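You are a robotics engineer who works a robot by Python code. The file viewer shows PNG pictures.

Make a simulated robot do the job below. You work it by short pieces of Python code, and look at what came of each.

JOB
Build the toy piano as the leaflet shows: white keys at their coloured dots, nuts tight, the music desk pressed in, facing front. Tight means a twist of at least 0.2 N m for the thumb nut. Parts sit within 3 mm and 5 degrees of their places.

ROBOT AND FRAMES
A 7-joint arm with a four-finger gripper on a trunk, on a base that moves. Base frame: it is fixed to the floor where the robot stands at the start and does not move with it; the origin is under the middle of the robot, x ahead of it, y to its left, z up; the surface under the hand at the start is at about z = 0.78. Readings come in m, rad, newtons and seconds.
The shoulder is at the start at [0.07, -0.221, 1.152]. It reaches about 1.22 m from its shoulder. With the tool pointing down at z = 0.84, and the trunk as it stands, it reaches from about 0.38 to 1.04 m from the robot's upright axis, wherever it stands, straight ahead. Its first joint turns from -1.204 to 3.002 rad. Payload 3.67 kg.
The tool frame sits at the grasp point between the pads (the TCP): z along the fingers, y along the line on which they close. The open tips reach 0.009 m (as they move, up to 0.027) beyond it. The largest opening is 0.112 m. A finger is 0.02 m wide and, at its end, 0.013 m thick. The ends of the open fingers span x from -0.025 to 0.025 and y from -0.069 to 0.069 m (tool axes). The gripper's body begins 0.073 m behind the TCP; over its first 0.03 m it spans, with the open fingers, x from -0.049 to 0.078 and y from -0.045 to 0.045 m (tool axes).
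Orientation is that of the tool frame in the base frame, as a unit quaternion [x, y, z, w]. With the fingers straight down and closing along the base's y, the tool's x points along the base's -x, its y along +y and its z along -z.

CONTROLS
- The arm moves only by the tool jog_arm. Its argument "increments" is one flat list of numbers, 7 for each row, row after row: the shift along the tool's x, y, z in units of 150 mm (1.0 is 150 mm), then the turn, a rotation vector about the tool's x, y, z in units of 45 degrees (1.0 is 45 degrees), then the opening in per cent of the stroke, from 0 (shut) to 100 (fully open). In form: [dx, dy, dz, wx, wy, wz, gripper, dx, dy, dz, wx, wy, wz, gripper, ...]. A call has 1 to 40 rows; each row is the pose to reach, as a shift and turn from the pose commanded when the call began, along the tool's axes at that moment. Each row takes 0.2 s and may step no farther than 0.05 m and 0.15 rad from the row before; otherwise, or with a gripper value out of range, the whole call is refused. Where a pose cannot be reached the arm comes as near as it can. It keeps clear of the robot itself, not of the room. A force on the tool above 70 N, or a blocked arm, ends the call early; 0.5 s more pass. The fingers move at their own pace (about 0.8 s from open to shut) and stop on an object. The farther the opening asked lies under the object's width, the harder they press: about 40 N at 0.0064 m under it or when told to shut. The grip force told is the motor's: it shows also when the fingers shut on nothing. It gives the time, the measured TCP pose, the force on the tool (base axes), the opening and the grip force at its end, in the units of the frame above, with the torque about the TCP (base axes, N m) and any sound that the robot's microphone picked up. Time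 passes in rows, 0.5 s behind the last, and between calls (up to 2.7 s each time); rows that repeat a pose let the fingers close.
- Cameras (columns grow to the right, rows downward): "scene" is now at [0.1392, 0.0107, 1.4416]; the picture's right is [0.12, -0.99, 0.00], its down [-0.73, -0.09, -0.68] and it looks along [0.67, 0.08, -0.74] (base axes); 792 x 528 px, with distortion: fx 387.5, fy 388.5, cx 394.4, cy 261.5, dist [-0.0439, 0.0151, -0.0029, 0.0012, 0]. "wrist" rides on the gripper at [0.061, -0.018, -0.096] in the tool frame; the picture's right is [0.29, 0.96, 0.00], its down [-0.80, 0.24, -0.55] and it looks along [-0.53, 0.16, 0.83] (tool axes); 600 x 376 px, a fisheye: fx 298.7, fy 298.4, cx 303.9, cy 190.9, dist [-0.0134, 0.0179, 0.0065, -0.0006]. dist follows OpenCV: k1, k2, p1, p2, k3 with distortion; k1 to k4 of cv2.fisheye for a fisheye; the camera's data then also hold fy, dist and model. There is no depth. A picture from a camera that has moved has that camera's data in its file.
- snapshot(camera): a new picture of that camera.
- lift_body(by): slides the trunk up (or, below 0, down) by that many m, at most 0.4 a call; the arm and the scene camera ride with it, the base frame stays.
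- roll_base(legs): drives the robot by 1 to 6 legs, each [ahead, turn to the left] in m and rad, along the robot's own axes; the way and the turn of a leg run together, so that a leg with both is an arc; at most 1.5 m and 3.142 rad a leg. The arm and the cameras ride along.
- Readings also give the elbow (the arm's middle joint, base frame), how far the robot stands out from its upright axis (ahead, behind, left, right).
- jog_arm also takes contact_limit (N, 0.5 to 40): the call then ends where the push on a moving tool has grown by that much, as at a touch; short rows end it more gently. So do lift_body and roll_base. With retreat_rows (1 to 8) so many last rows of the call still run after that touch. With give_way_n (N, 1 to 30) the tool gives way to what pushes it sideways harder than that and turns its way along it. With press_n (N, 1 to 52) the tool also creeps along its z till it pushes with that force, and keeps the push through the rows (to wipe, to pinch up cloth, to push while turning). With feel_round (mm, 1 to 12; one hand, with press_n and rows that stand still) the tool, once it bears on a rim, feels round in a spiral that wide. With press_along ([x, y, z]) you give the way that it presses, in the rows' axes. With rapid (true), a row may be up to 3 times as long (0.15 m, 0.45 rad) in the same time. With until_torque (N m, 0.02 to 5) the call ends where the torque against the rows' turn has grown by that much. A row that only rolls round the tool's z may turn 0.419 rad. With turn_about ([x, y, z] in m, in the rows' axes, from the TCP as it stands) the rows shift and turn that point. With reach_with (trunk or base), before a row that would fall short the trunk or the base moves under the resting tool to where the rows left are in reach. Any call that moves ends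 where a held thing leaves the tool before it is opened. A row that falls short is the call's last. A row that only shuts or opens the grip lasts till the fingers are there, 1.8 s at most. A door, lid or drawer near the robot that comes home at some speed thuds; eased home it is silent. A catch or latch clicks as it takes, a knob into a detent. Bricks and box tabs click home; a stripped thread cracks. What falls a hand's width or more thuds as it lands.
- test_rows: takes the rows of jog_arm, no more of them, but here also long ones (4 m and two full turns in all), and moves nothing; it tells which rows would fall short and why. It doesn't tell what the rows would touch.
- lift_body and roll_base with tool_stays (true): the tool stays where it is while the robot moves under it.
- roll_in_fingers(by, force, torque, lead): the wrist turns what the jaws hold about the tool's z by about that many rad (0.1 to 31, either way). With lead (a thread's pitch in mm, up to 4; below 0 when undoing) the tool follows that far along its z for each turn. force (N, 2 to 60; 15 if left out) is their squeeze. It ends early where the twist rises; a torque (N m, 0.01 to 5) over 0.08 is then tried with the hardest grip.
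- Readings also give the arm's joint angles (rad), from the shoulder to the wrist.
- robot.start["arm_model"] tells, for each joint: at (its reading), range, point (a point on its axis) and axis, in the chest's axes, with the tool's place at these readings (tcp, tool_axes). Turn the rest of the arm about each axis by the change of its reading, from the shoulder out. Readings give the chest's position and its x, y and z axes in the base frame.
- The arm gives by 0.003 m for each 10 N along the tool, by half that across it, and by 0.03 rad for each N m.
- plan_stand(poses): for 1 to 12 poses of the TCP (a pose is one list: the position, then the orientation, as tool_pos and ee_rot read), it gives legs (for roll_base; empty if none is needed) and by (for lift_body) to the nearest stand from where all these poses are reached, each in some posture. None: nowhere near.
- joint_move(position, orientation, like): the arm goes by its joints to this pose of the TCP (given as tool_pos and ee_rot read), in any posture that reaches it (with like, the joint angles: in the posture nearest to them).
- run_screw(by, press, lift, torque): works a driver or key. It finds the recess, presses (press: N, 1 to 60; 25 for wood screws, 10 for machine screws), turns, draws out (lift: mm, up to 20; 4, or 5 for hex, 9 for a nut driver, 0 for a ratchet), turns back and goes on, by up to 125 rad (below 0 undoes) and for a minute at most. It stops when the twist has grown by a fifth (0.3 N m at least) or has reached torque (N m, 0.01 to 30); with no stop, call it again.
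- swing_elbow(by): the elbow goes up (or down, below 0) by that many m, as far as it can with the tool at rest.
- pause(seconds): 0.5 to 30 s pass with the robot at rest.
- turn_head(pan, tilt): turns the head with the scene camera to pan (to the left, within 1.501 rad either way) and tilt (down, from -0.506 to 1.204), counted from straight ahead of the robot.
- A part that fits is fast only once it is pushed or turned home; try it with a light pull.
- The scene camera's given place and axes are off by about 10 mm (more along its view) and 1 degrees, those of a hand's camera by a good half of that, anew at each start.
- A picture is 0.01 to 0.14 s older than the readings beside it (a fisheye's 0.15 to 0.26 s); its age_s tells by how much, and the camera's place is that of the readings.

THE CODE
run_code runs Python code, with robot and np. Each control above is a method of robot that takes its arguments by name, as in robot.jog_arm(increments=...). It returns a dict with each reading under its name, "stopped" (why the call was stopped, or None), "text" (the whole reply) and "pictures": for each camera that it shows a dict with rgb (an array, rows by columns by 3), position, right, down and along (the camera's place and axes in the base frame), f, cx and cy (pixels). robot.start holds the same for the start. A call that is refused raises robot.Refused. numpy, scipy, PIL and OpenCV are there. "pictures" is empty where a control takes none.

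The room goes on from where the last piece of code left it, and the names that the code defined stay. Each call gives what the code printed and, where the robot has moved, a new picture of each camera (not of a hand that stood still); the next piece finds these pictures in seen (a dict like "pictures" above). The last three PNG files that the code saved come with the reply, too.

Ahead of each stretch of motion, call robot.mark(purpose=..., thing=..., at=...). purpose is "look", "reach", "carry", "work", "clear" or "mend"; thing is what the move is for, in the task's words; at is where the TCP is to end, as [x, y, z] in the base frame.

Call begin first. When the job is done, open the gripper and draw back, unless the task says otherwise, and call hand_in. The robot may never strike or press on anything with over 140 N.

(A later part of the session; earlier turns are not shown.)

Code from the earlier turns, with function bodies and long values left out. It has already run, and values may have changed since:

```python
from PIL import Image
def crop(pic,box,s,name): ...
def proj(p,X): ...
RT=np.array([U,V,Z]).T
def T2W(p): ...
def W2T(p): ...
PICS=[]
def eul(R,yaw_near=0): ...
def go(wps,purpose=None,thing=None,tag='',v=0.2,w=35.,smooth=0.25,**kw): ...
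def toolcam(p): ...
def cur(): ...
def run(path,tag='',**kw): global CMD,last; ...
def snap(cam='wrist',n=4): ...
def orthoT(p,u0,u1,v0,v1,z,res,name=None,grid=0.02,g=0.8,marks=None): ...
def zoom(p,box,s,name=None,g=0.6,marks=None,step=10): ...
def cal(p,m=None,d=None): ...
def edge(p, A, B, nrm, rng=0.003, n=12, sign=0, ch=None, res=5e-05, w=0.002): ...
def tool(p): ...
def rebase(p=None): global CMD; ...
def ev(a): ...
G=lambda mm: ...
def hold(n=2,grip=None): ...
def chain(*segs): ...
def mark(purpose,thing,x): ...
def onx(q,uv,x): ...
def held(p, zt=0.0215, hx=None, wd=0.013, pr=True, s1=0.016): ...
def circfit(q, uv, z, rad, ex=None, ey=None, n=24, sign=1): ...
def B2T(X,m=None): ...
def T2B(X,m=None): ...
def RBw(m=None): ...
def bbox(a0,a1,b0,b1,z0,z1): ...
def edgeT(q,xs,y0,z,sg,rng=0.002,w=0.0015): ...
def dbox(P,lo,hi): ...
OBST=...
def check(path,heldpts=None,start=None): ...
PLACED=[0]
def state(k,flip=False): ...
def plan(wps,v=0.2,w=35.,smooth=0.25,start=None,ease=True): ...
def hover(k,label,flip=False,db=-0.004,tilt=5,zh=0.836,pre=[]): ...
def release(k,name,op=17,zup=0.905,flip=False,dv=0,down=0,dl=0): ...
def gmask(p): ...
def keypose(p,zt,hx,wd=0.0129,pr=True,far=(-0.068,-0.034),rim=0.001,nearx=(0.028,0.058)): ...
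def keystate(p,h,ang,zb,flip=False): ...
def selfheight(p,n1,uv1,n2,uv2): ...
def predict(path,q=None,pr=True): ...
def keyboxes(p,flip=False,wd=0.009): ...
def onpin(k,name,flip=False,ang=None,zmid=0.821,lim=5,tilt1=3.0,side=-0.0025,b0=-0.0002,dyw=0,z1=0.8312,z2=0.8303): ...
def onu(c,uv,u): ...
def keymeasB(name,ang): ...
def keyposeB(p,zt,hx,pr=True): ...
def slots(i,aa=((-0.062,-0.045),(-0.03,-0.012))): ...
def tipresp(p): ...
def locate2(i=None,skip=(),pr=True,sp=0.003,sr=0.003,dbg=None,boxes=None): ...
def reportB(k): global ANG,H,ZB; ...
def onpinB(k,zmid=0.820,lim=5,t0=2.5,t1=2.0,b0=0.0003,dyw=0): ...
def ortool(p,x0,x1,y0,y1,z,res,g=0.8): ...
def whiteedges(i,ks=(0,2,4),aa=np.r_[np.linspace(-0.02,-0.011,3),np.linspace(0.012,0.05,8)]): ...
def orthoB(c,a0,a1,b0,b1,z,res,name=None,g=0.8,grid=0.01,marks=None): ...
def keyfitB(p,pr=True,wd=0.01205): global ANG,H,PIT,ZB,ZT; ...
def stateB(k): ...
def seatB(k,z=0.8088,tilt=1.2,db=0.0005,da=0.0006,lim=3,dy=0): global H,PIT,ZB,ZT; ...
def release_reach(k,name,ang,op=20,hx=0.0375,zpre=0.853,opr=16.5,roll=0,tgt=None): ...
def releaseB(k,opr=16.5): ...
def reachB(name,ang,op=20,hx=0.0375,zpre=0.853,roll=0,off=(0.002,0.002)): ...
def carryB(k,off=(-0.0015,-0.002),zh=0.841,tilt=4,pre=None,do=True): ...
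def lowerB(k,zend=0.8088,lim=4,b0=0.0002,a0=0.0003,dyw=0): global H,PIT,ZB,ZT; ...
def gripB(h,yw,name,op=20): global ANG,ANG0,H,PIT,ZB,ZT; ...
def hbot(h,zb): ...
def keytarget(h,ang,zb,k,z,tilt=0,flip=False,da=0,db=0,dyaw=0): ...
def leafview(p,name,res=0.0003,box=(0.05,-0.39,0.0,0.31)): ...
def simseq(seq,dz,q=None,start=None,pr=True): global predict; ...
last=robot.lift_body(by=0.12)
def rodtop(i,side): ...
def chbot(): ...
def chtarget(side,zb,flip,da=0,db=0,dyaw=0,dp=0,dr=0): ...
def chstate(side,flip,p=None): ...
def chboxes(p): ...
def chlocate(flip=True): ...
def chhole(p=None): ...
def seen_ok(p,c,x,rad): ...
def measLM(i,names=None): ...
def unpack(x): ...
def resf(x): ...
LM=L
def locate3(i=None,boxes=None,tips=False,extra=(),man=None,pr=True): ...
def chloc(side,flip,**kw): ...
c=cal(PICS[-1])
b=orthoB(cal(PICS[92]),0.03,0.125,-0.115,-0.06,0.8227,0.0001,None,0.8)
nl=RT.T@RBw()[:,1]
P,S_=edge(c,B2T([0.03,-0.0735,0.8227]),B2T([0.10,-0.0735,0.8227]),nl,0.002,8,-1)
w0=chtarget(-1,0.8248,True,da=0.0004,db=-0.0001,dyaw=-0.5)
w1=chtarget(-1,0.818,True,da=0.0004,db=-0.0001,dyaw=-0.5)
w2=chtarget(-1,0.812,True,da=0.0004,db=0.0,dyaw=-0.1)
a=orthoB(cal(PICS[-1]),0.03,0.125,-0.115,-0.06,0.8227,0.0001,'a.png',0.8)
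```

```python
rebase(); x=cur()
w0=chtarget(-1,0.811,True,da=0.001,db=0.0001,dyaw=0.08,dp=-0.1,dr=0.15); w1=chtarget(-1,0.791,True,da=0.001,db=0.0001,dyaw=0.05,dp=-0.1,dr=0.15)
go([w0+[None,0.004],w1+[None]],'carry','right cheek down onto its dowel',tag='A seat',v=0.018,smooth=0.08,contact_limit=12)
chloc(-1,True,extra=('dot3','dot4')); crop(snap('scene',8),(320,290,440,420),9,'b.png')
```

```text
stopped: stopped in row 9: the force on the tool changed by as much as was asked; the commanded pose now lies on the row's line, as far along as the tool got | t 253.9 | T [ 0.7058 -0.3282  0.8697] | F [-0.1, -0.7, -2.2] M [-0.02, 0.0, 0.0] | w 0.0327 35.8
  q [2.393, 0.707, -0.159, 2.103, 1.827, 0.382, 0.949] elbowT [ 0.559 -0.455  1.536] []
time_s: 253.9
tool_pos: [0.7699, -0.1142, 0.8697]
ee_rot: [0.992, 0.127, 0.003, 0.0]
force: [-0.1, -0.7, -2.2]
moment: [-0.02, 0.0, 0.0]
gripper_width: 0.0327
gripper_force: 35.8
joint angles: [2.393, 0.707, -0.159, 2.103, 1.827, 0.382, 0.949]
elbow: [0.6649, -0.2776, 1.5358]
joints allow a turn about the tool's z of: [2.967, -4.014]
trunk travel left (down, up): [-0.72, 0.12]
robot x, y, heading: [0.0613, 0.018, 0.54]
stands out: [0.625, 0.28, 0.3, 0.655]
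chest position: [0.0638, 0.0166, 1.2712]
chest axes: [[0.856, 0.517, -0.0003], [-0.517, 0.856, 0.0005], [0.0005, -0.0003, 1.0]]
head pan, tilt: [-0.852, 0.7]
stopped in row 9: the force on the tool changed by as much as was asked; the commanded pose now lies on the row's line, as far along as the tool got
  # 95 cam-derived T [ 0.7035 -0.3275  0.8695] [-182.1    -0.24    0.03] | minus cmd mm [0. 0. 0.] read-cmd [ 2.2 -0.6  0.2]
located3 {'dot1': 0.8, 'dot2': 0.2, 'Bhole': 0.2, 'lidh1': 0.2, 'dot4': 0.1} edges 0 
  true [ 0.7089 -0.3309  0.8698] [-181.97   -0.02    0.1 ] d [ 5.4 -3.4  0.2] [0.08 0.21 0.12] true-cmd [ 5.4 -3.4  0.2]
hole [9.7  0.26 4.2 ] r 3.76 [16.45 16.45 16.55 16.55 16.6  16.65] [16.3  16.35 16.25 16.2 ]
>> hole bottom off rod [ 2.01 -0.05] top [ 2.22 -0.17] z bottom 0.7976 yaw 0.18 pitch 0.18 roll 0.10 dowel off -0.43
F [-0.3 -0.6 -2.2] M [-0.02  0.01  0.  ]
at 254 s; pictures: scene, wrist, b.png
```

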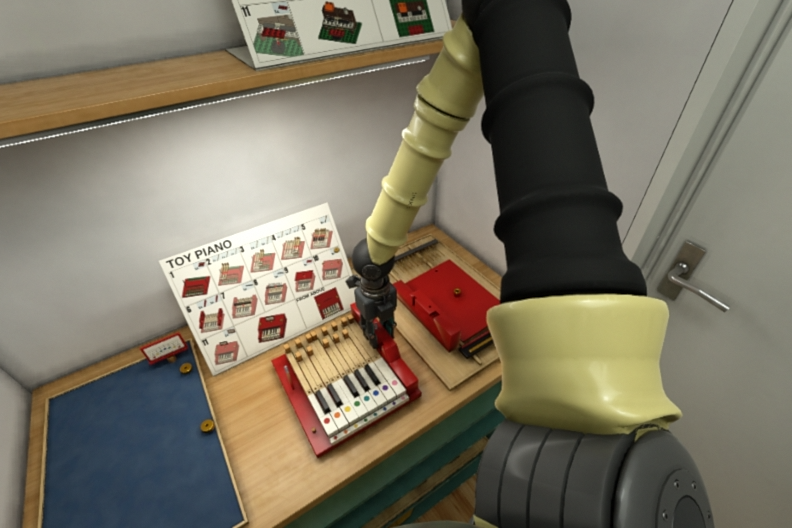

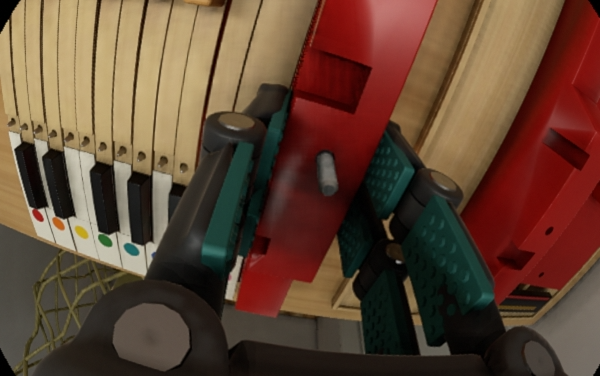

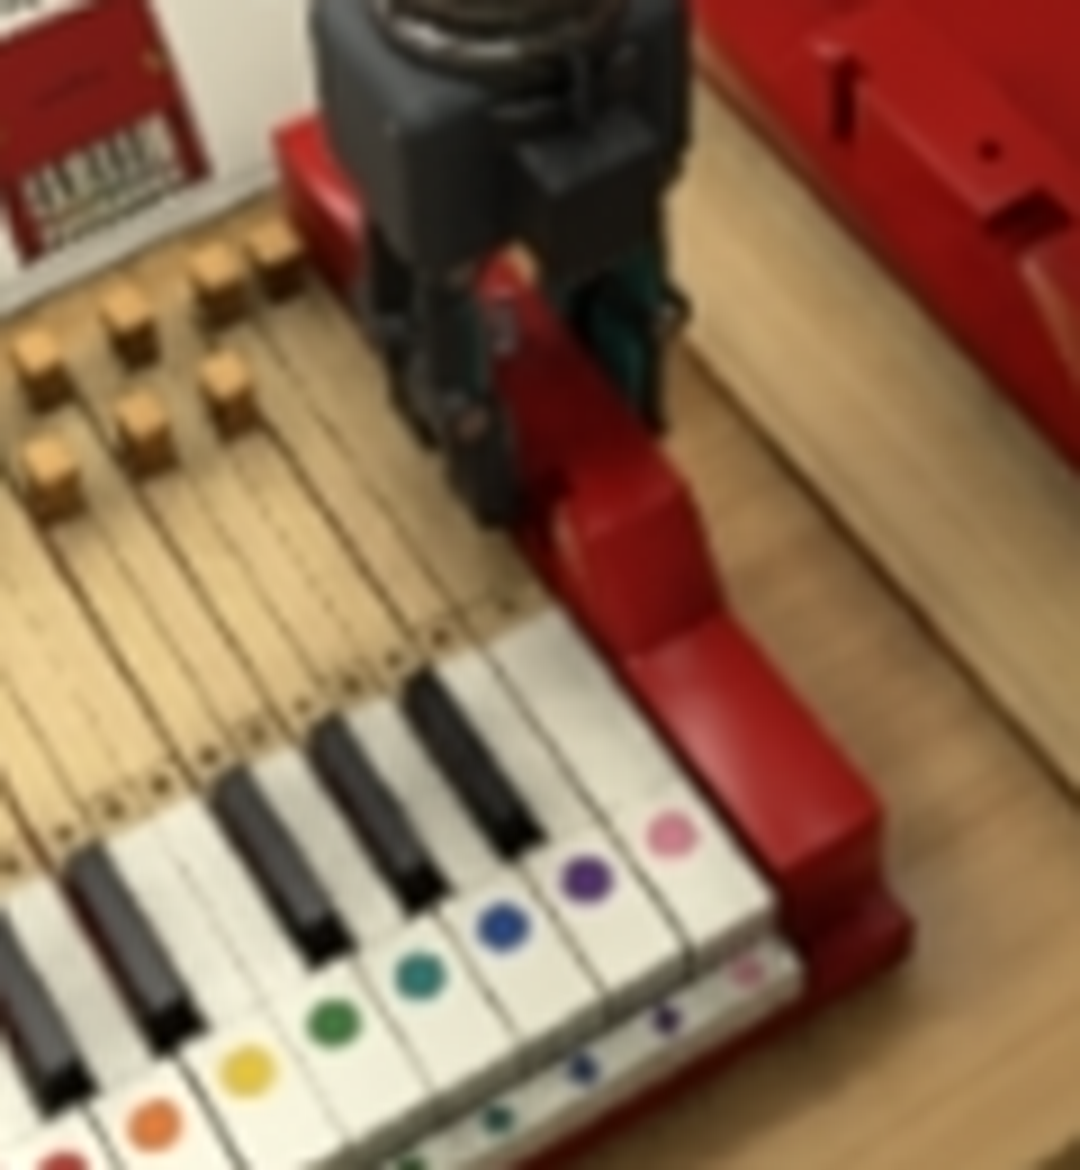

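```python
rebase(); x=cur(); mark('work','right cheek',x); run(hold(7),'A press',press_n=14); chloc(-1,True,extra=('dot3','dot4')); zoom(PICS[-1],(295,135,360,210),14,'a.png',0.8,None,5);
```

```text
stopped: None | t 255.4 | T [ 0.7053 -0.3282  0.8696] | F [0.7, -2.2, 13.8] M [-0.09, 0.13, 0.18] | w 0.0327 35.9
  q [2.391, 0.705, -0.161, 2.103, 1.822, 0.377, 0.955] elbowT [ 0.561 -0.455  1.535] ['mean force: [1.54, -2.36, 10.4]']
time_s: 255.4
tool_pos: [0.7695, -0.1144, 0.8696]
ee_rot: [0.992, 0.127, 0.004, -0.001]
force: [0.7, -2.2, 13.8]
mean force: [1.54, -2.36, 10.4]
moment: [-0.09, 0.13, 0.18]
gripper_width: 0.0327
gripper_force: 35.9
joint angles: [2.391, 0.705, -0.161, 2.103, 1.822, 0.377, 0.955]
elbow: [0.6674, -0.2772, 1.5349]
joints allow a turn about the tool's z of: [2.967, -4.014]
trunk travel left (down, up): [-0.72, 0.12]
robot x, y, heading: [0.0612, 0.018, 0.54]
stands out: [0.624, 0.28, 0.3, 0.654]
chest position: [0.0617, 0.0165, 1.2718]
chest axes: [[0.8561, 0.5169, 0.0004], [-0.5169, 0.8561, 0.0002], [-0.0002, -0.0004, 1.0]]
head pan, tilt: [-0.852, 0.7]
  # 96 cam-derived T [ 0.7042 -0.3286  0.8707] [-181.95   -0.4    -0.07] | minus cmd mm [0. 0. 0.] read-cmd [ 1.1  0.4 -1.1]
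located3 {'dot1': 0.5, 'dot2': 0.3, 'dot3': 0.8, 'Bhole': 0.2, 'lidh1': 0.2, 'dot4': 0.2} edges 0 
  true [ 0.7085 -0.3304  0.8696] [-181.89   -0.19    0.04] d [ 4.2 -1.8 -1. ] [0.11 0.21 0.06] true-cmd [ 4.2 -1.8 -1. ]
hole [9.82 0.65 4.2 ] r 3.73 [16.45 16.45 16.55 16.55 16.55 16.6 ] [16.3  16.4  16.45 16.4 ]
>> hole bottom off rod [1.73 0.35] top [1.74 0.31] z bottom 0.7975 yaw 0.27 pitch 0.01 roll 0.04 dowel off -0.22
F [ 0.  -2.3 13.8] M [-0.05  0.15  0.18]
at 255 s; pictures: scene, wrist, a.png
```

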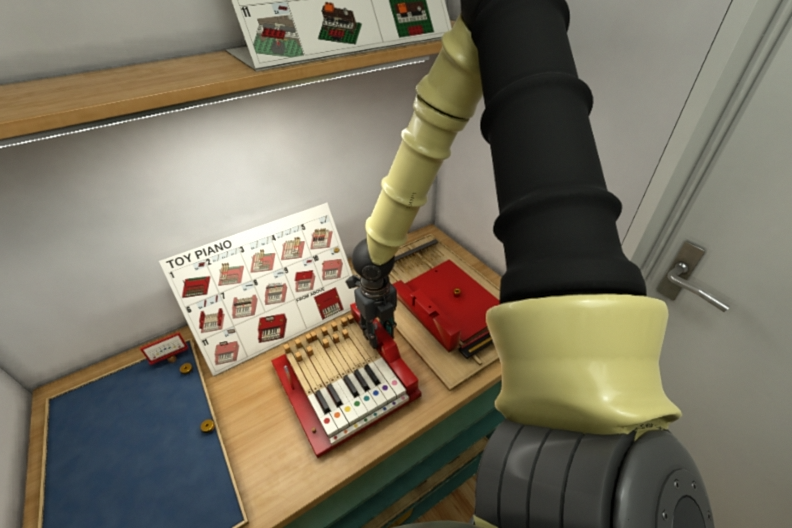

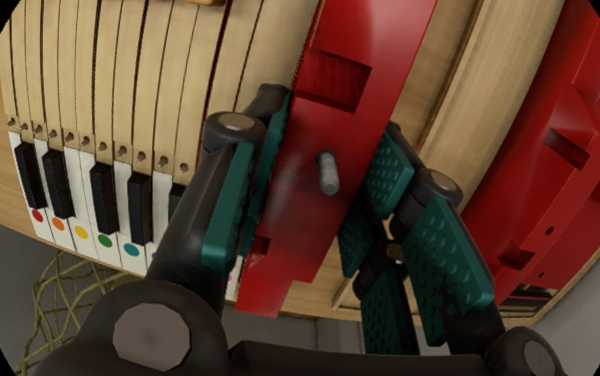

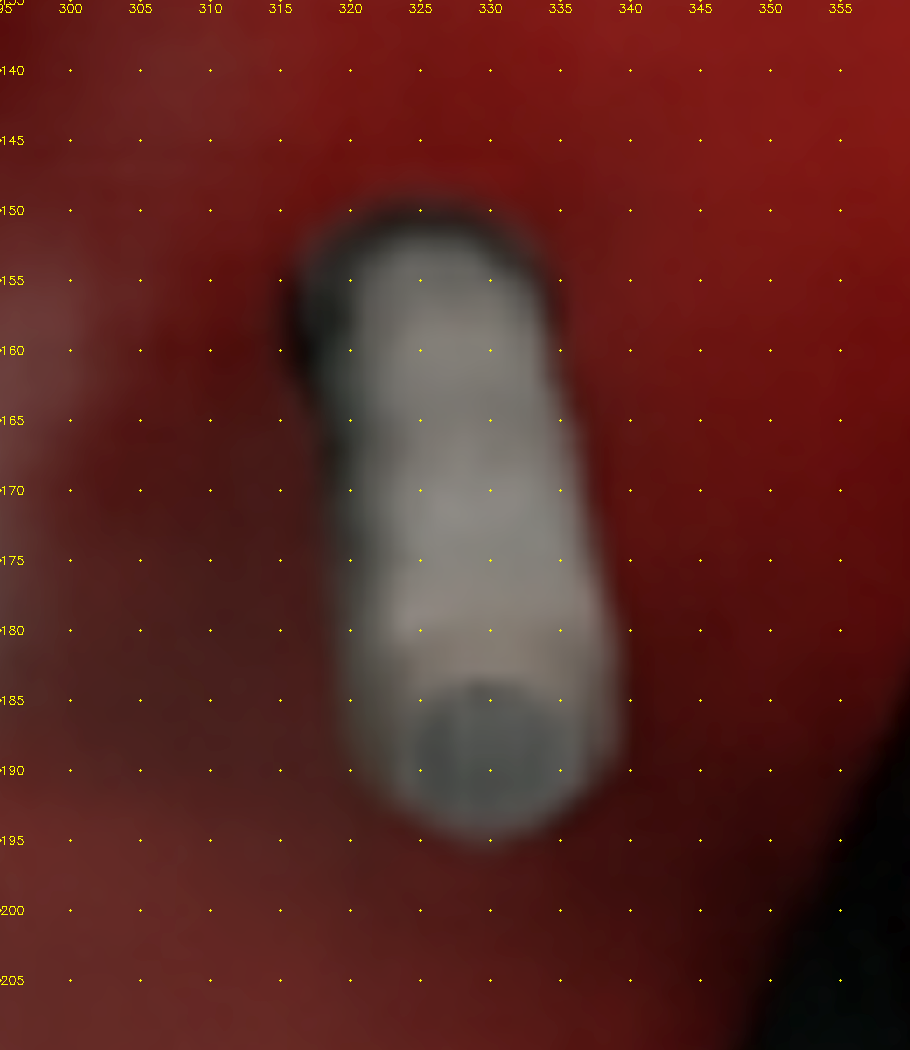

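```python
q=held(PICS[-1]); print('rod top in tool',onx(q,[[329.8,189.3]],0.0101),onx(q,[[329.8,189.3]],0.0098))
print('tool z on tray: read',W2T(PICS[90]['tcp'])[2],'cam',toolcam(PICS[90])[0][2],'loc',tool(PICS[90])[0][2],' now read',W2T(last['tool_pos'])[2])
# tray floor height from corners seen in several views
w85=cal(PICS[85]); w91=cal(PICS[91]); w93=cal(PICS[93])
Sx=snap('scene',8); zoom(Sx,(385,360,435,420),20,'a.png',0.6,None,5); zoom(PICS[91],(410,0,600,280),4.5,'b.png',0.7,None,10);
```

```text
rod top in tool [[ 0.0101  0.0007 -0.0157]] [[ 0.0098  0.0008 -0.0152]]
tool z on tray: read 0.8584 cam 0.8581696725980392 loc 0.8579908618595284  now read 0.8696
at 255 s; pictures: a.png, b.png
```

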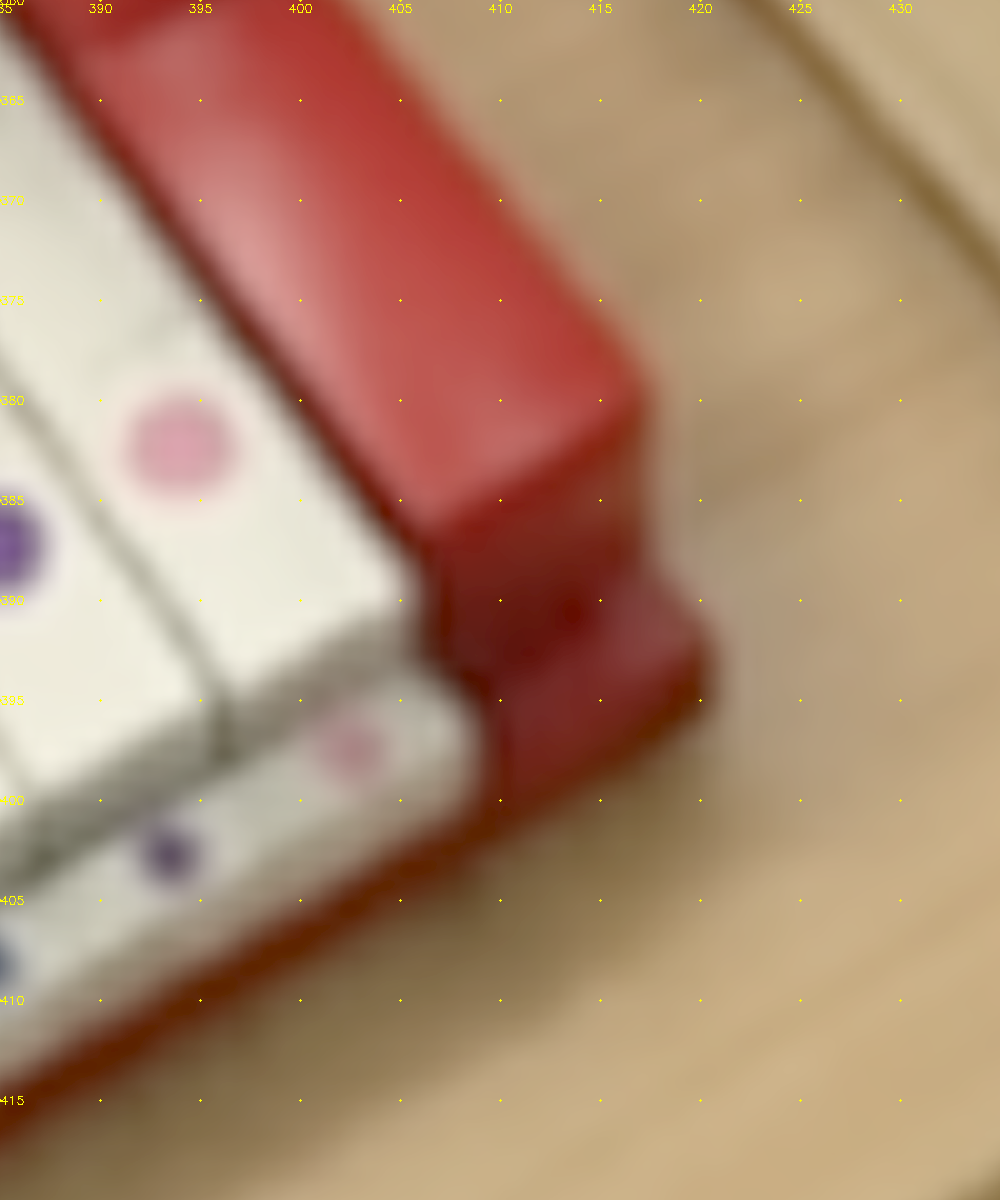

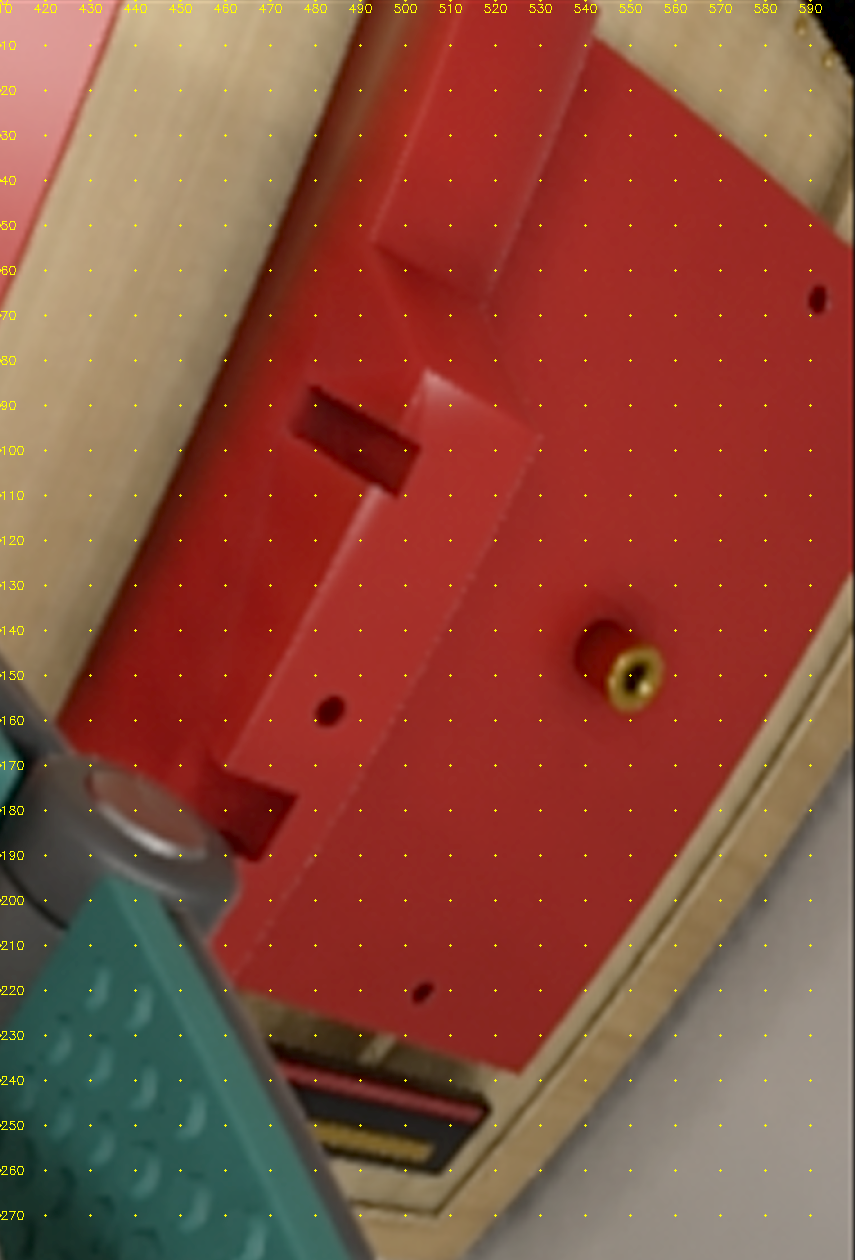

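```python
rebase(); x=cur()
pth=chain(([[x[0],x[1],x[2]+0.002,None,None,None,None]],dict(v=0.02,smooth=0.05,ease=False)),('grip',G(44),1),([[x[0],x[1],0.932,None,0,0,G(44)]],dict(v=0.12,smooth=0.15)))
print(pth.round(4))
```

```text
[[   0.7085   -0.3304    0.8716 -181.8856   -0.193     0.0359   21.3904]
 [   0.7085   -0.3304    0.8716 -181.8856   -0.193     0.0359   39.2157]
 [   0.7085   -0.3304    0.8817 -181.8856   -0.1609    0.03     39.2157]
 [   0.7085   -0.3304    0.9022 -181.8856   -0.0952    0.0177   39.2157]
 [   0.7085   -0.3304    0.9227 -181.8856   -0.0296    0.0055   39.2157]
 [   0.7085   -0.3304    0.9314 -181.8856   -0.0021    0.0004   39.2157]
 [   0.7085   -0.3304    0.932  -181.8856    0.        0.       39.2157]]
at 255 s; pictures: none, as the robot has not moved
```

```python
mark('clear','right cheek',pth[-1]); run(pth,'A done'); PICS[-1]['cmd']=None
def pboxes(p): return keyboxes(p,True,0.009)+[bbox(-0.022,0.15,-0.132,-0.098,0.7936,0.865),bbox(-0.111,-0.02,-0.132,-0.098,0.7936,0.83)]
p=PICS[-1]; p['placed']=list(PLACED); p['holding']=False; p['boxes']=pboxes; ms=locate3(boxes=[],extra=('dot3',))
zoom(p,(0,0,600,376),2.5,'a.png',0.7,None,0); orthoB(cal(p),-0.04,0.11,-0.145,-0.06,0.8645,0.00012,'b.png'); crop(snap('scene',8),(310,290,440,420),8,'c.png')
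```

```text
stopped: None | t 257.4 | T [ 0.7046 -0.3268  0.9284] | F [-0.5, 0.0, 0.2] M [-0.03, -0.01, 0.0] | w 0.0439 0.1
  q [2.543, 0.74, -0.175, 2.143, 1.908, 0.497, 0.862] elbowT [ 0.516 -0.483  1.564] []
  # 97 cam-derived T [ 0.7019 -0.3251  0.9279] [-181.96   -0.17   -0.02] | minus cmd mm [-6.5  5.3 -4.1] read-cmd [-3.9  3.7 -3.6]
located3 {'dot0': 0.1, 'dot1': 0.1, 'dot2': 0.0, 'dot3': 0.0, 'Bhole': 0.1} edges 31 
  true [ 0.708  -0.3294  0.9288] [-181.82   -0.04   -0.09] d [ 6.1 -4.3  0.9] [-0.06  0.14  0.14] true-cmd [-0.5  1.  -3.2]
at 257 s; pictures: scene, wrist, a.png, b.png, c.png
```

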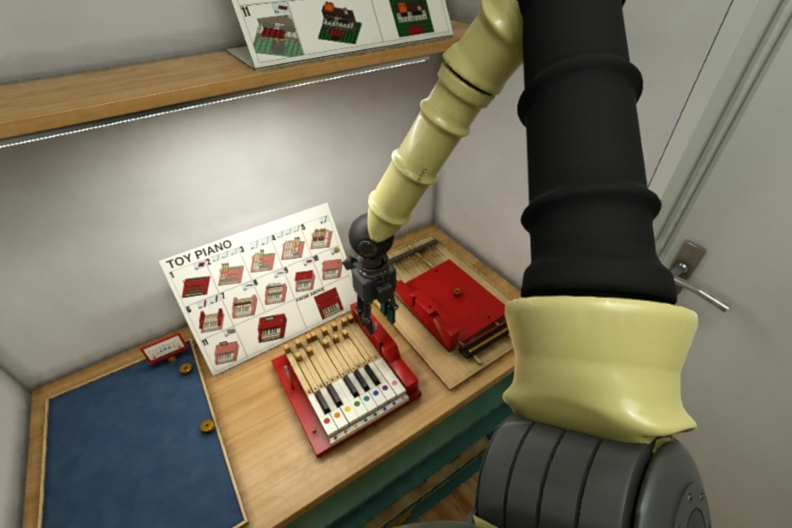

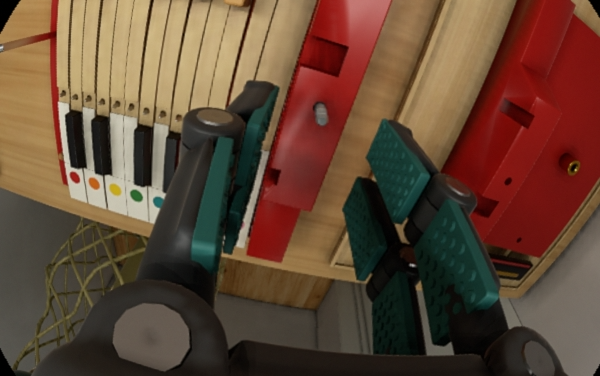

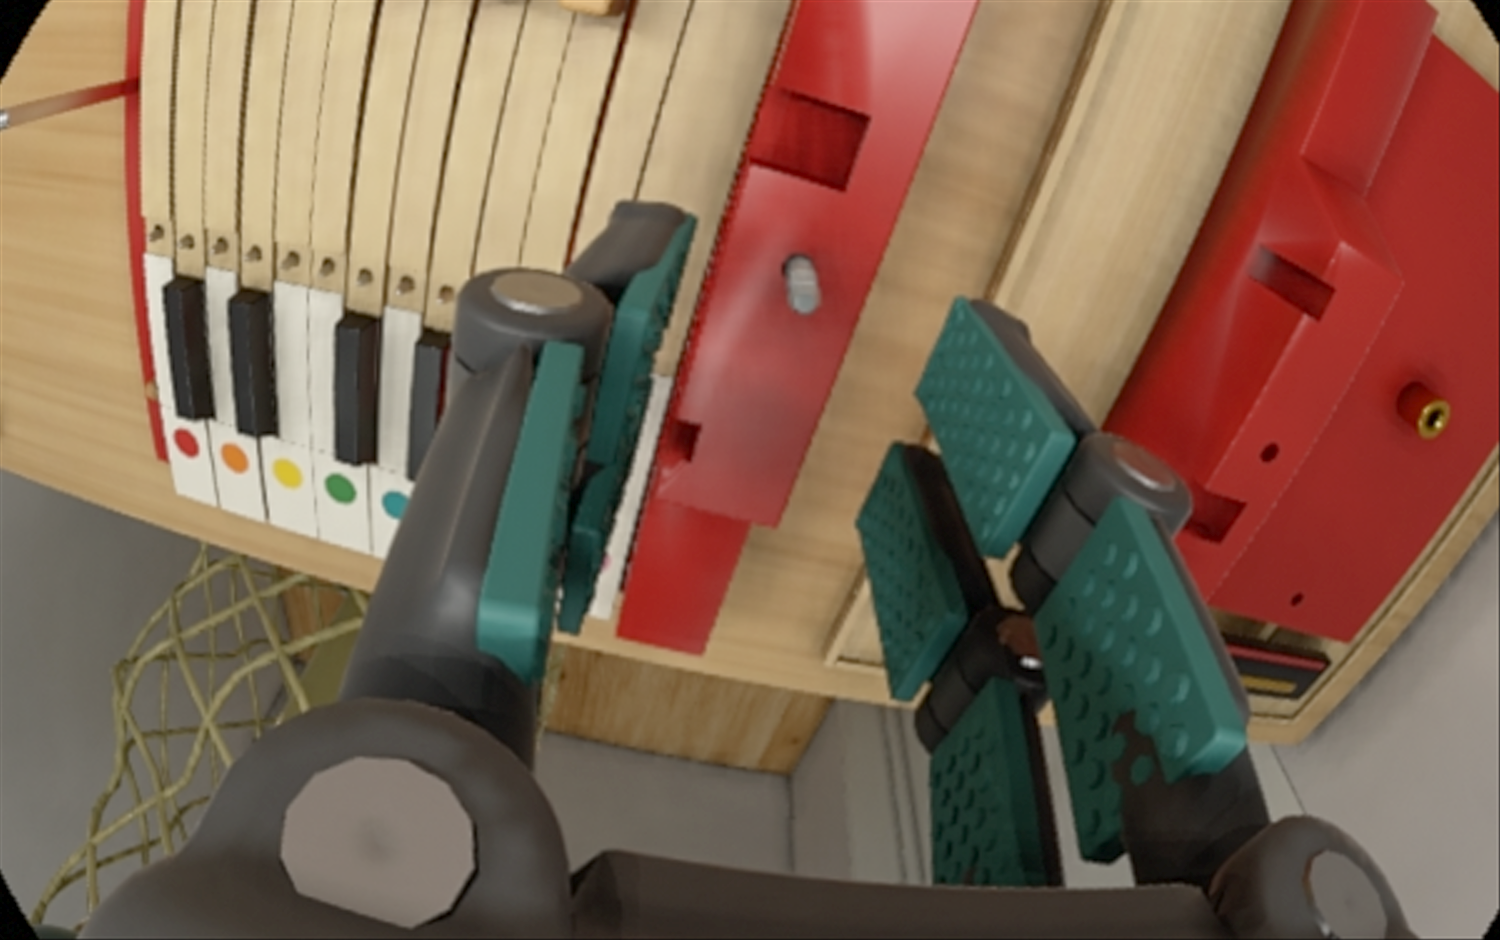

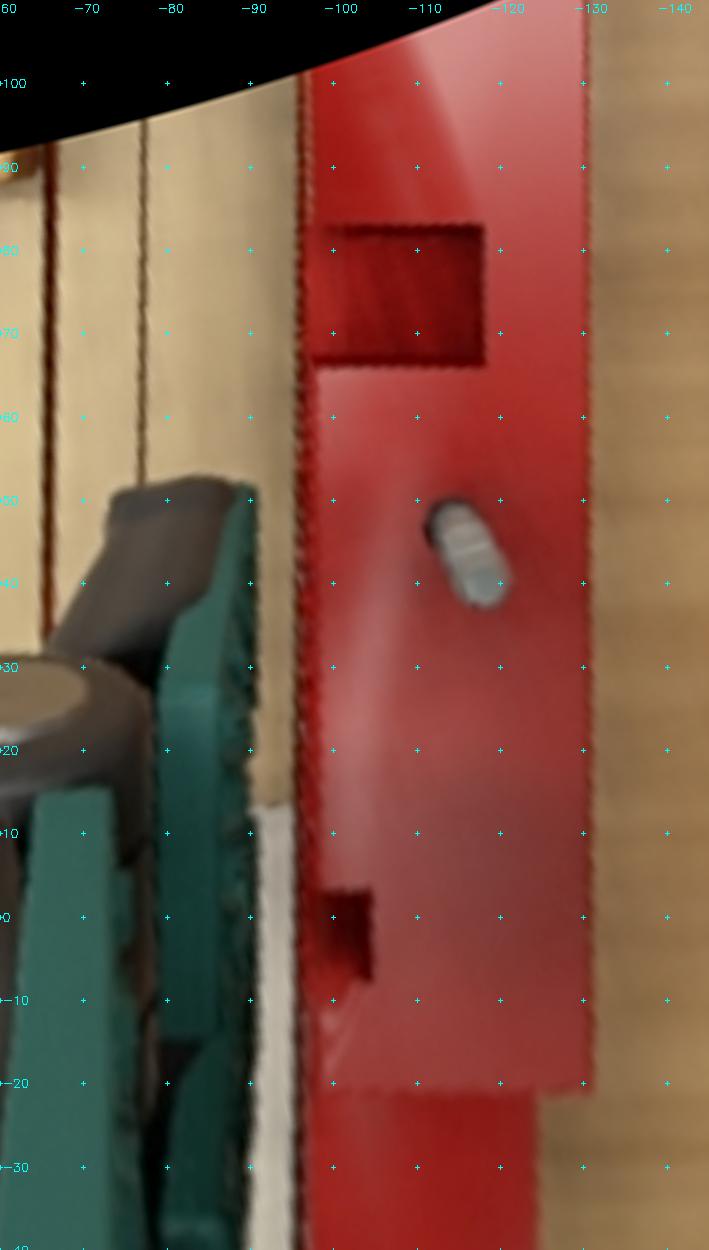

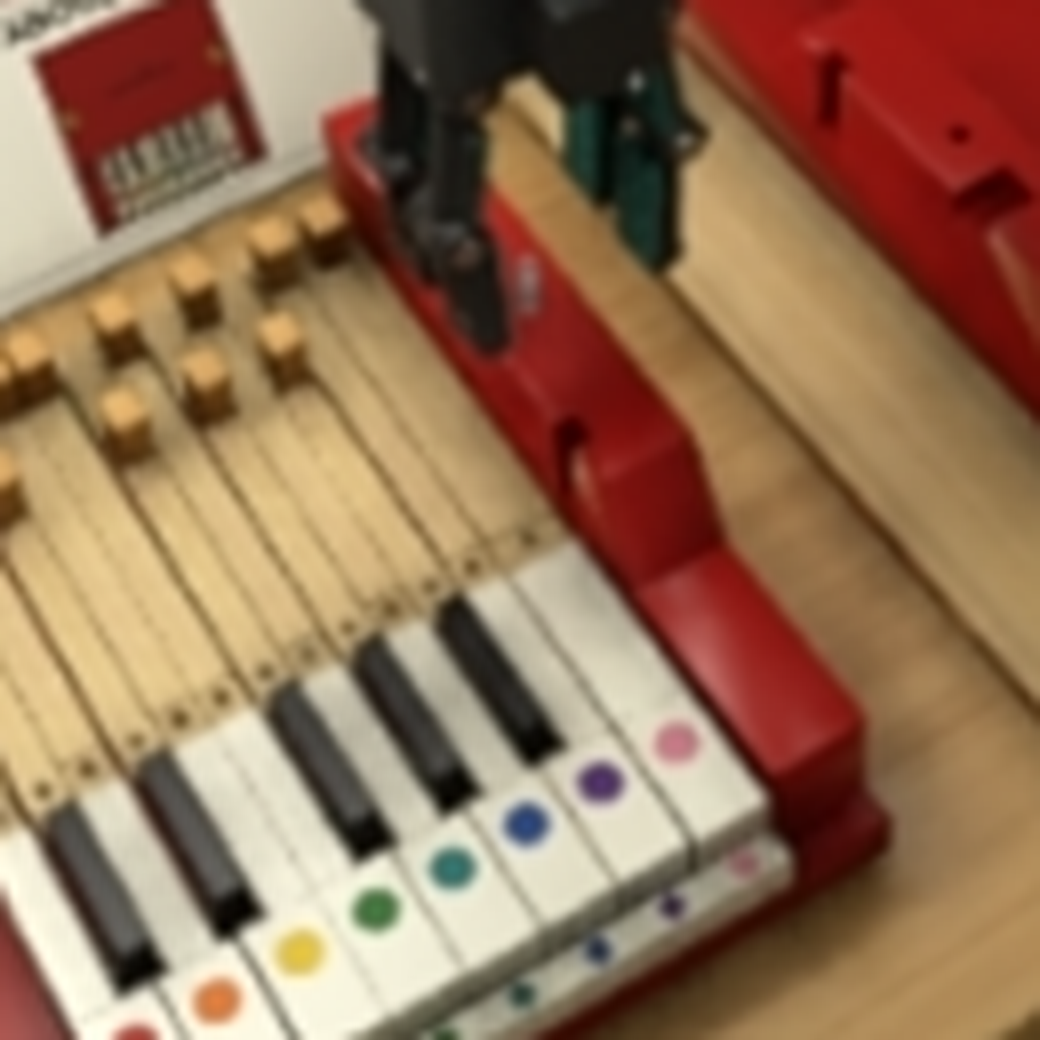

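```python
rebase(); x=cur(); OBST.pop('cheekB')
OBST['cheekR']=lambda P:np.minimum(dbox(T2B(P),(-0.022,-0.132,0.79),(0.15,-0.098,0.865)),dbox(T2B(P),(-0.111,-0.132,0.79),(-0.02,-0.098,0.831)))
t=LM['Bhole']+[0.012,0,0]
pth=plan([[x[0]+0.002,x[1]-0.05,0.93,-181.6,0,0,G(46)],[t[0],t[1],0.915,-181.5,0,0,G(46)],[t[0],t[1],0.888,-181.5,0,0,G(46),0.08]],v=0.16,smooth=0.2); check(pth); predict(pth)
mark('reach','left cheek',pth[-1]); run(pth,'B pre'); p=PICS[-1]; p['d']=np.zeros(6); c=cal(p)
zoom(p,(0,0,600,376),2.5,'a.png',0.7,None,0); orthoT(c,0.61,0.79,-0.54,-0.44,0.853,0.00014,'b.png',0.01);
```

```text
rows 10 clearance mm: {'hand-rodR': (17, 1.4), 'hand-cheekR': (37, 2.8)}
elbow end [ 0.453 -0.585  1.501] min v -0.585 max u 0.510 q end [ 2.67  0.98 -0.38  1.95  1.93  0.58  0.5 ] limit margin [0.25 1.16 2.16 0.38 0.91 1.4  2.17]
stopped: None | t 259.8 | T [ 0.7132 -0.4923  0.8862] | F [0.6, -0.5, -0.6] M [0.02, 0.0, 0.01] | w 0.0458 0.0
  q [2.674, 0.993, -0.384, 1.951, 1.922, 0.592, 0.499] elbowT [ 0.449 -0.59   1.501] []
  # 98 cam-derived T [ 0.713  -0.4904  0.8857] [-181.45   -0.11    0.01] | minus cmd mm [-3.7  0.7 -2.3] read-cmd [-3.5 -1.3 -1.8]
at 260 s; pictures: scene, wrist, a.png, b.png
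```

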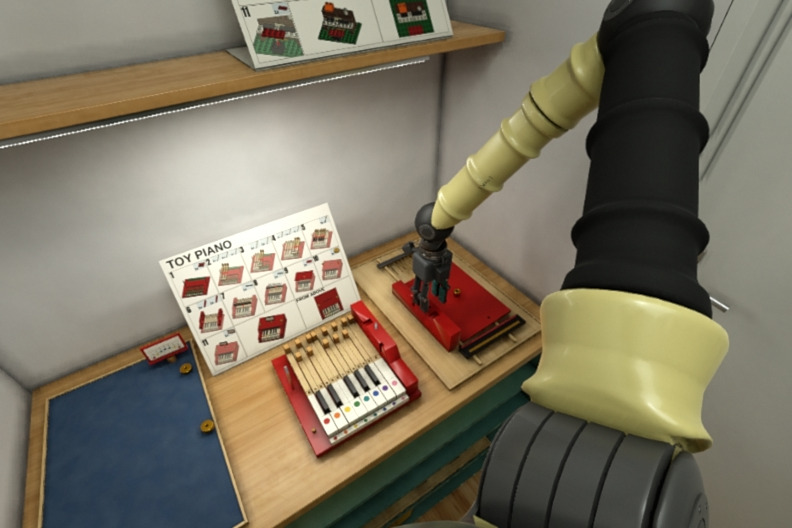

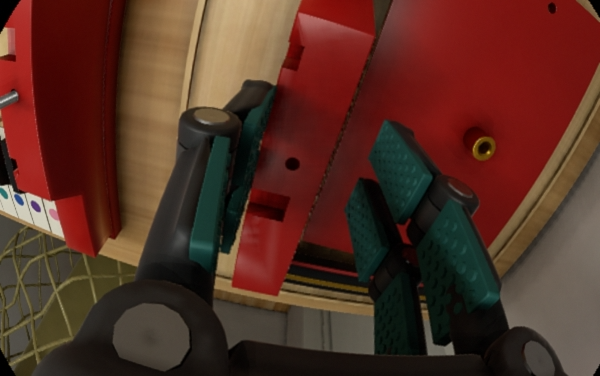

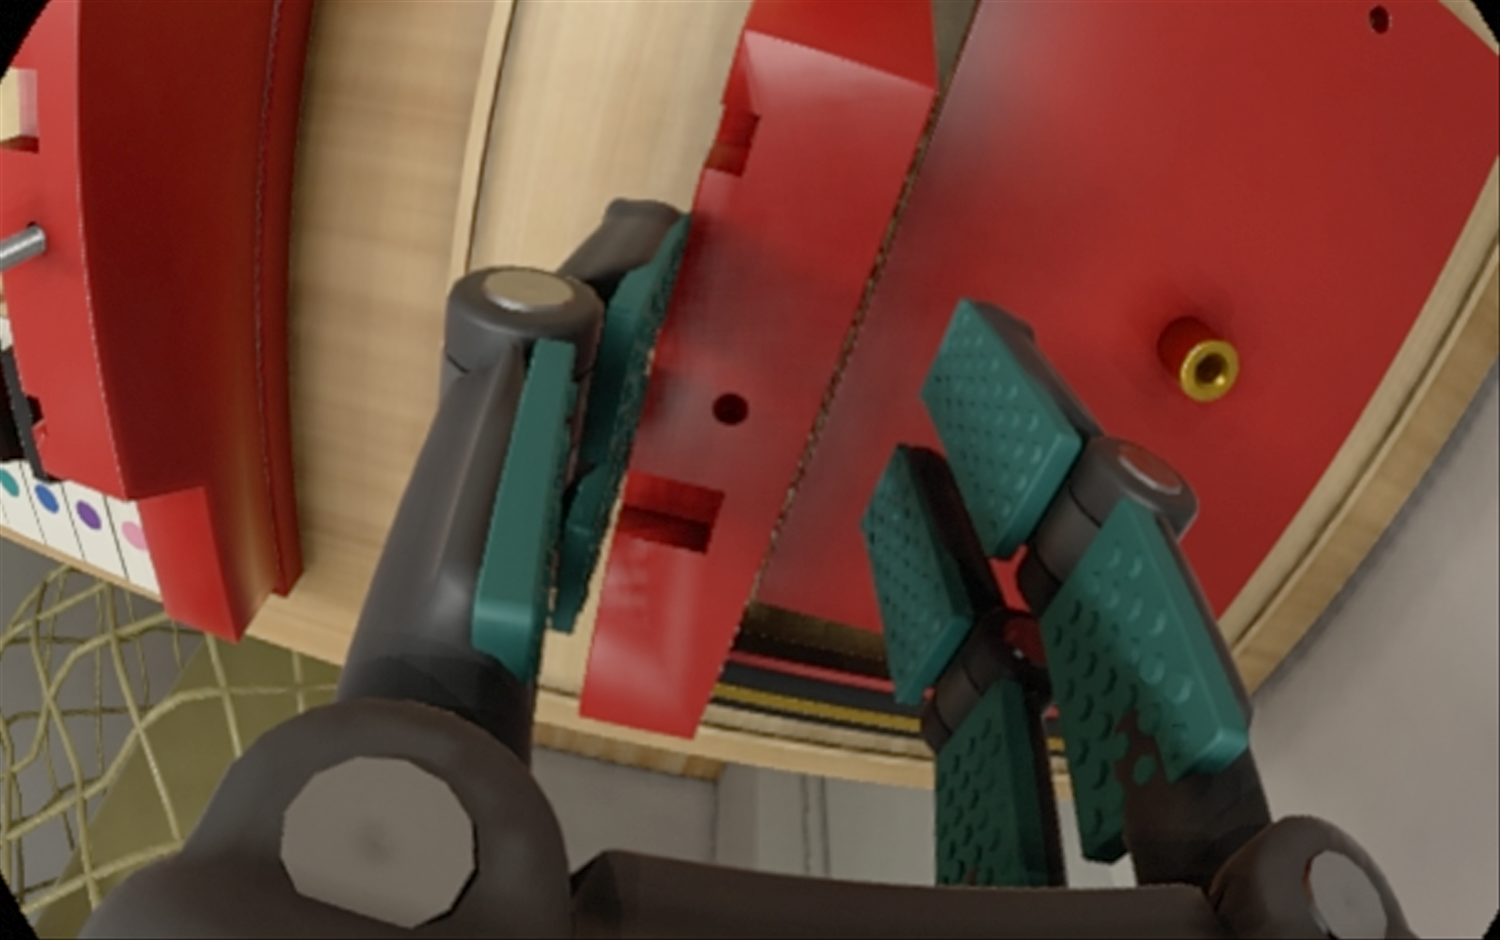

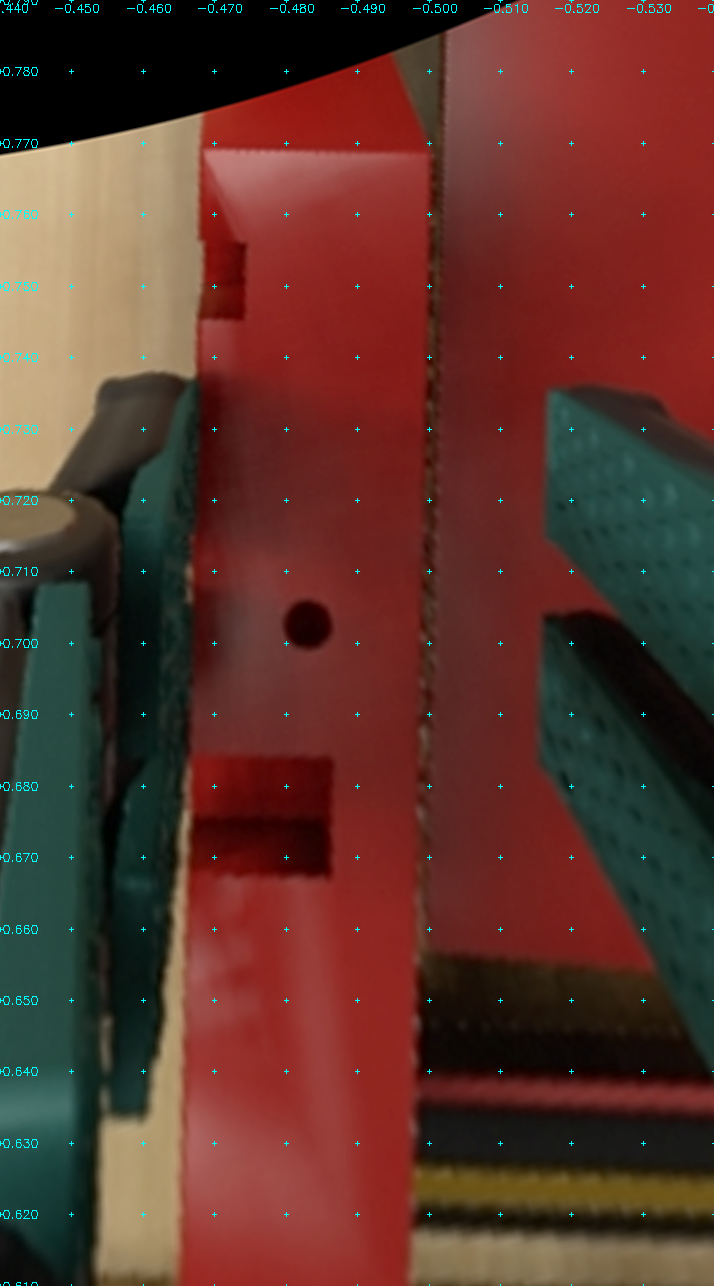

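```python
rows=[]
for i,p in enumerate(PICS):
    if 'd' in p and np.any(p['d'][3:]!=0):
        t,R=toolcam(p); T=W2T(t)
        if -0.46<T[1]<-0.05: rows.append(np.r_[i,T,eul(R,-90)[0],W2T(p['d'][:3])*1e3,(W2T(p['tcp'])-T)*1e3])
rows=np.array(rows); np.set_printoptions(linewidth=200,suppress=True); print(rows[::2].round(3))
for nm,m in(('nonflip',rows[:,4]>-60),('flip',rows[:,4]<-120)):
    A=rows[m]; print(nm,len(A),'dv vs v',np.polyfit(A[:,2]+0.215,A[:,6],1),'du vs u',np.polyfit(A[:,1]-0.68,A[:,5],1),'dz vs z',np.polyfit(A[:,3]-0.87,A[:,7],1),'read-cam',A[:,8:].mean(0))
```

```text
[[   2.       0.643   -0.186    0.873 -119.837    0.126    0.228   -0.034    1.47    -1.708   -0.602]
 [  10.       0.726   -0.128    0.872   -2.225   -1.777   -0.182    1.42    -0.675   -1.392    1.167]
 [  12.       0.723   -0.13     0.847   -1.866    0.023   -0.046   -1.21     1.09    -0.176   -1.241]
 [  16.       0.711   -0.158    0.878   -2.118   -1.819   -2.731   -0.336    0.31    -0.064   -0.578]
 [  18.       0.716   -0.156    0.848   -2.065   -1.341   -1.869    3.096    0.362   -2.983    2.096]
 [  22.       0.708   -0.19     0.879   -2.105   -1.83    -2.984    2.911    0.165   -0.698    0.67 ]
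 [  24.       0.713   -0.186    0.861   -2.379   -1.688   -1.092   -0.651    0.383   -1.354   -0.295]
 [  26.       0.714   -0.185    0.903   -2.354   -1.545   -0.783    0.545   -0.128   -0.037    1.947]
 [  30.       0.712   -0.199    0.865   -2.133   -2.035   -1.077   -0.43    -0.558   -0.176    1.714]
 [  32.       0.712   -0.199    0.904   -2.205   -2.028   -1.306   -1.605   -0.117   -1.044    0.129]
 [  36.       0.708   -0.227    0.861   -1.963   -0.774   -1.634   -1.182    0.564    0.466   -1.348]
 [  38.       0.712   -0.227    0.905   -2.177   -3.073   -2.305    1.295   -1.571   -1.532    1.695]
 [  43.       0.708   -0.253    0.857   -2.211    0.065   -2.219   -0.216   -0.449   -1.722    1.038]
 [  45.       0.709   -0.253    0.904   -2.14     1.022   -1.935   -0.117    1.338    0.333    0.774]
 [  50.       0.713   -0.279    0.862   -2.385    0.056   -1.905   -1.085    0.909   -1.712   -0.227]
 [  52.       0.713   -0.28     0.906   -2.251   -0.515   -2.26    -3.189    0.124    0.691    0.437]
 [  56.       0.631   -0.295    0.859 -182.271    3.606   -0.965    0.243    2.95    -1.05     1.704]
 [  58.       0.633   -0.295    0.916 -182.276    2.208   -1.096   -1.841    2.021   -0.87     0.035]
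 [  62.       0.637   -0.14     0.865 -182.156    3.145    2.07     0.222    2.369   -0.958    1.35 ]
 [  64.       0.643   -0.141    0.858 -182.135    3.177    1.362    0.096    1.012   -0.367    0.149]
 [  68.       0.634   -0.168    0.884 -182.303    2.516    2.398    0.511    2.488   -0.441    0.312]
 [  70.       0.638   -0.165    0.905 -182.288    1.423    1.035    1.046    0.032   -0.856    0.151]
 [  74.       0.637   -0.211    0.855 -181.618    1.324    0.997    0.027    0.949   -0.163   -0.626]
 [  78.       0.633   -0.239    0.884 -181.911    2.628   -1.682    5.15     0.29    -2.701    1.868]
 [  80.       0.633   -0.234    0.907 -182.242    2.799    0.458    0.617    2.919   -2.509    0.597]
 [  84.       0.633   -0.266    0.856 -182.153    2.76    -1.066   -1.811    1.029   -0.606    0.215]
 [  86.       0.56    -0.444    0.859 -180.497   -0.333   -4.762   -0.361    0.155   -0.048    0.597]
 [  88.       0.561   -0.429    0.827 -180.516   -0.      -0.       0.       2.955   -0.951   -0.653]
 [  90.       0.683   -0.43     0.858 -180.566    3.779   -4.841   -0.179    2.195   -0.999    0.23 ]
 [  92.       0.702   -0.328    0.94  -182.563    5.873   -2.4      1.831    1.996   -1.022    0.266]
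 [  94.       0.702   -0.328    0.884 -182.601    4.911   -3.128    0.555    2.196   -2.582    0.944]
 [  96.       0.704   -0.329    0.871 -181.945    4.213   -1.818   -1.048    1.074    0.384   -1.093]]
nonflip 30 dv vs v [12.2881 -1.556 ] du vs u [-24.3054  -0.5177] dz vs z [-17.2027   0.1772] read-cam [-0.1898 -0.7682  0.3032]
flip 33 dv vs v [18.1172 -0.0616] du vs u [36.3273  4.0431] dz vs z [21.0717  0.2189] read-cam [ 1.6137 -1.2891  0.4682]
at 260 s; pictures: none, as the robot has not moved
```

```python
p=PICS[-1]; c=cal(p)
cc,r,e=circfit(c,proj(c,T2W([0.7027,-0.483,0.853]))[0],0.853,0.0035); hB=W2T(cc); print(hB,r,e)
P1,S_=edge(c,[0.612,-0.4653,0.853],[0.665,-0.4662,0.853],[0,1,0],0.0012,10,0,ch=(0,1,0)); P2,S_=edge(c,[0.740,-0.4678,0.853],[0.766,-0.468,0.853],[0,1,0],0.0012,8,0,ch=(0,1,0)); P=np.vstack([P1,P2]); f_=np.polyfit(P[:,0]-hB[0],P[:,1]-hB[1],1); print(np.degrees(f_[0]),f_[1],np.std(np.polyval(f_,P[:,0]-hB[0])-P[:,1]+hB[1]))
rebase(); yw=-180+np.degrees(f_[0]); g=list(hB[:2]-0.011*ev(yw)[:2])+[0.857,yw,0,0]
p1=chain(([[g[0],g[1],0.883,yw,0,0,G(46),0.03],g+[G(46)]],dict(v=0.05,smooth=0.12)),('grip',G(24),2))
mark('reach','left cheek',p1[-1]); run(p1,'B grip')
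Image.fromarray(ortool(PICS[-1],-0.11,0.07,-0.04,0.04,0.004,0.00014,0.7)).save('a.png')
for zt in(0.003,0.004,0.005):
    q=held(PICS[-1]); h,r,e=circfit(q,proj(q,[-0.011,0.0002,0.004])[0],zt,0.0035); E=edgeT(q,np.linspace(0.03,0.05,6),0.0166,zt,1,0.001); E2=edgeT(q,np.linspace(-0.105,-0.06,6),0.0166,zt,1,0.001); print(zt,h,r,(E[:,1]*1e3).round(2),(E2[:,1]*1e3).round(2))
```

```text
[ 0.7026 -0.483   0.853 ] 0.0034160433709150293 0.053651770768491175
-1.199809739839065 0.016280983273153308 0.00022620305178202264
stopped: None | t 261.9 | T [ 0.7127 -0.4829  0.8591] | F [-0.3, 0.0, 0.8] M [0.09, -0.16, -0.02] | w 0.0326 36.4
  q [2.58, 0.993, -0.337, 1.941, 1.894, 0.545, 0.539] elbowT [ 0.471 -0.579  1.486] ['mean force: [-0.19, -0.88, 0.56]']
  # 99 cam-derived T [ 0.7114 -0.4821  0.8569] [-181.32    0.01    0.17] | minus cmd mm [-2.1  1.2 -0.1] read-cmd [-0.9  0.4  2.1]
0.003 [-0.0096 -0.0002  0.003 ] 0.0035096430343546405 [15.9  15.7  15.7  16.   15.7  15.65] [15.65 15.65 15.65 15.8  15.85 15.85]
0.004 [-0.0103 -0.      0.004 ] 0.0035443680359208397 [16.3  16.05 16.05 16.35 16.1  16.  ] [15.8  15.75 15.8  15.9  16.3  16.2 ]
0.005 [-0.011   0.0002  0.005 ] 0.003587874007485412 [16.7  16.45 16.45 16.75 16.5  16.4 ] [16.15 16.15 16.2  16.3  16.75 16.55]
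at 262 s; pictures: scene, wrist, a.png
```

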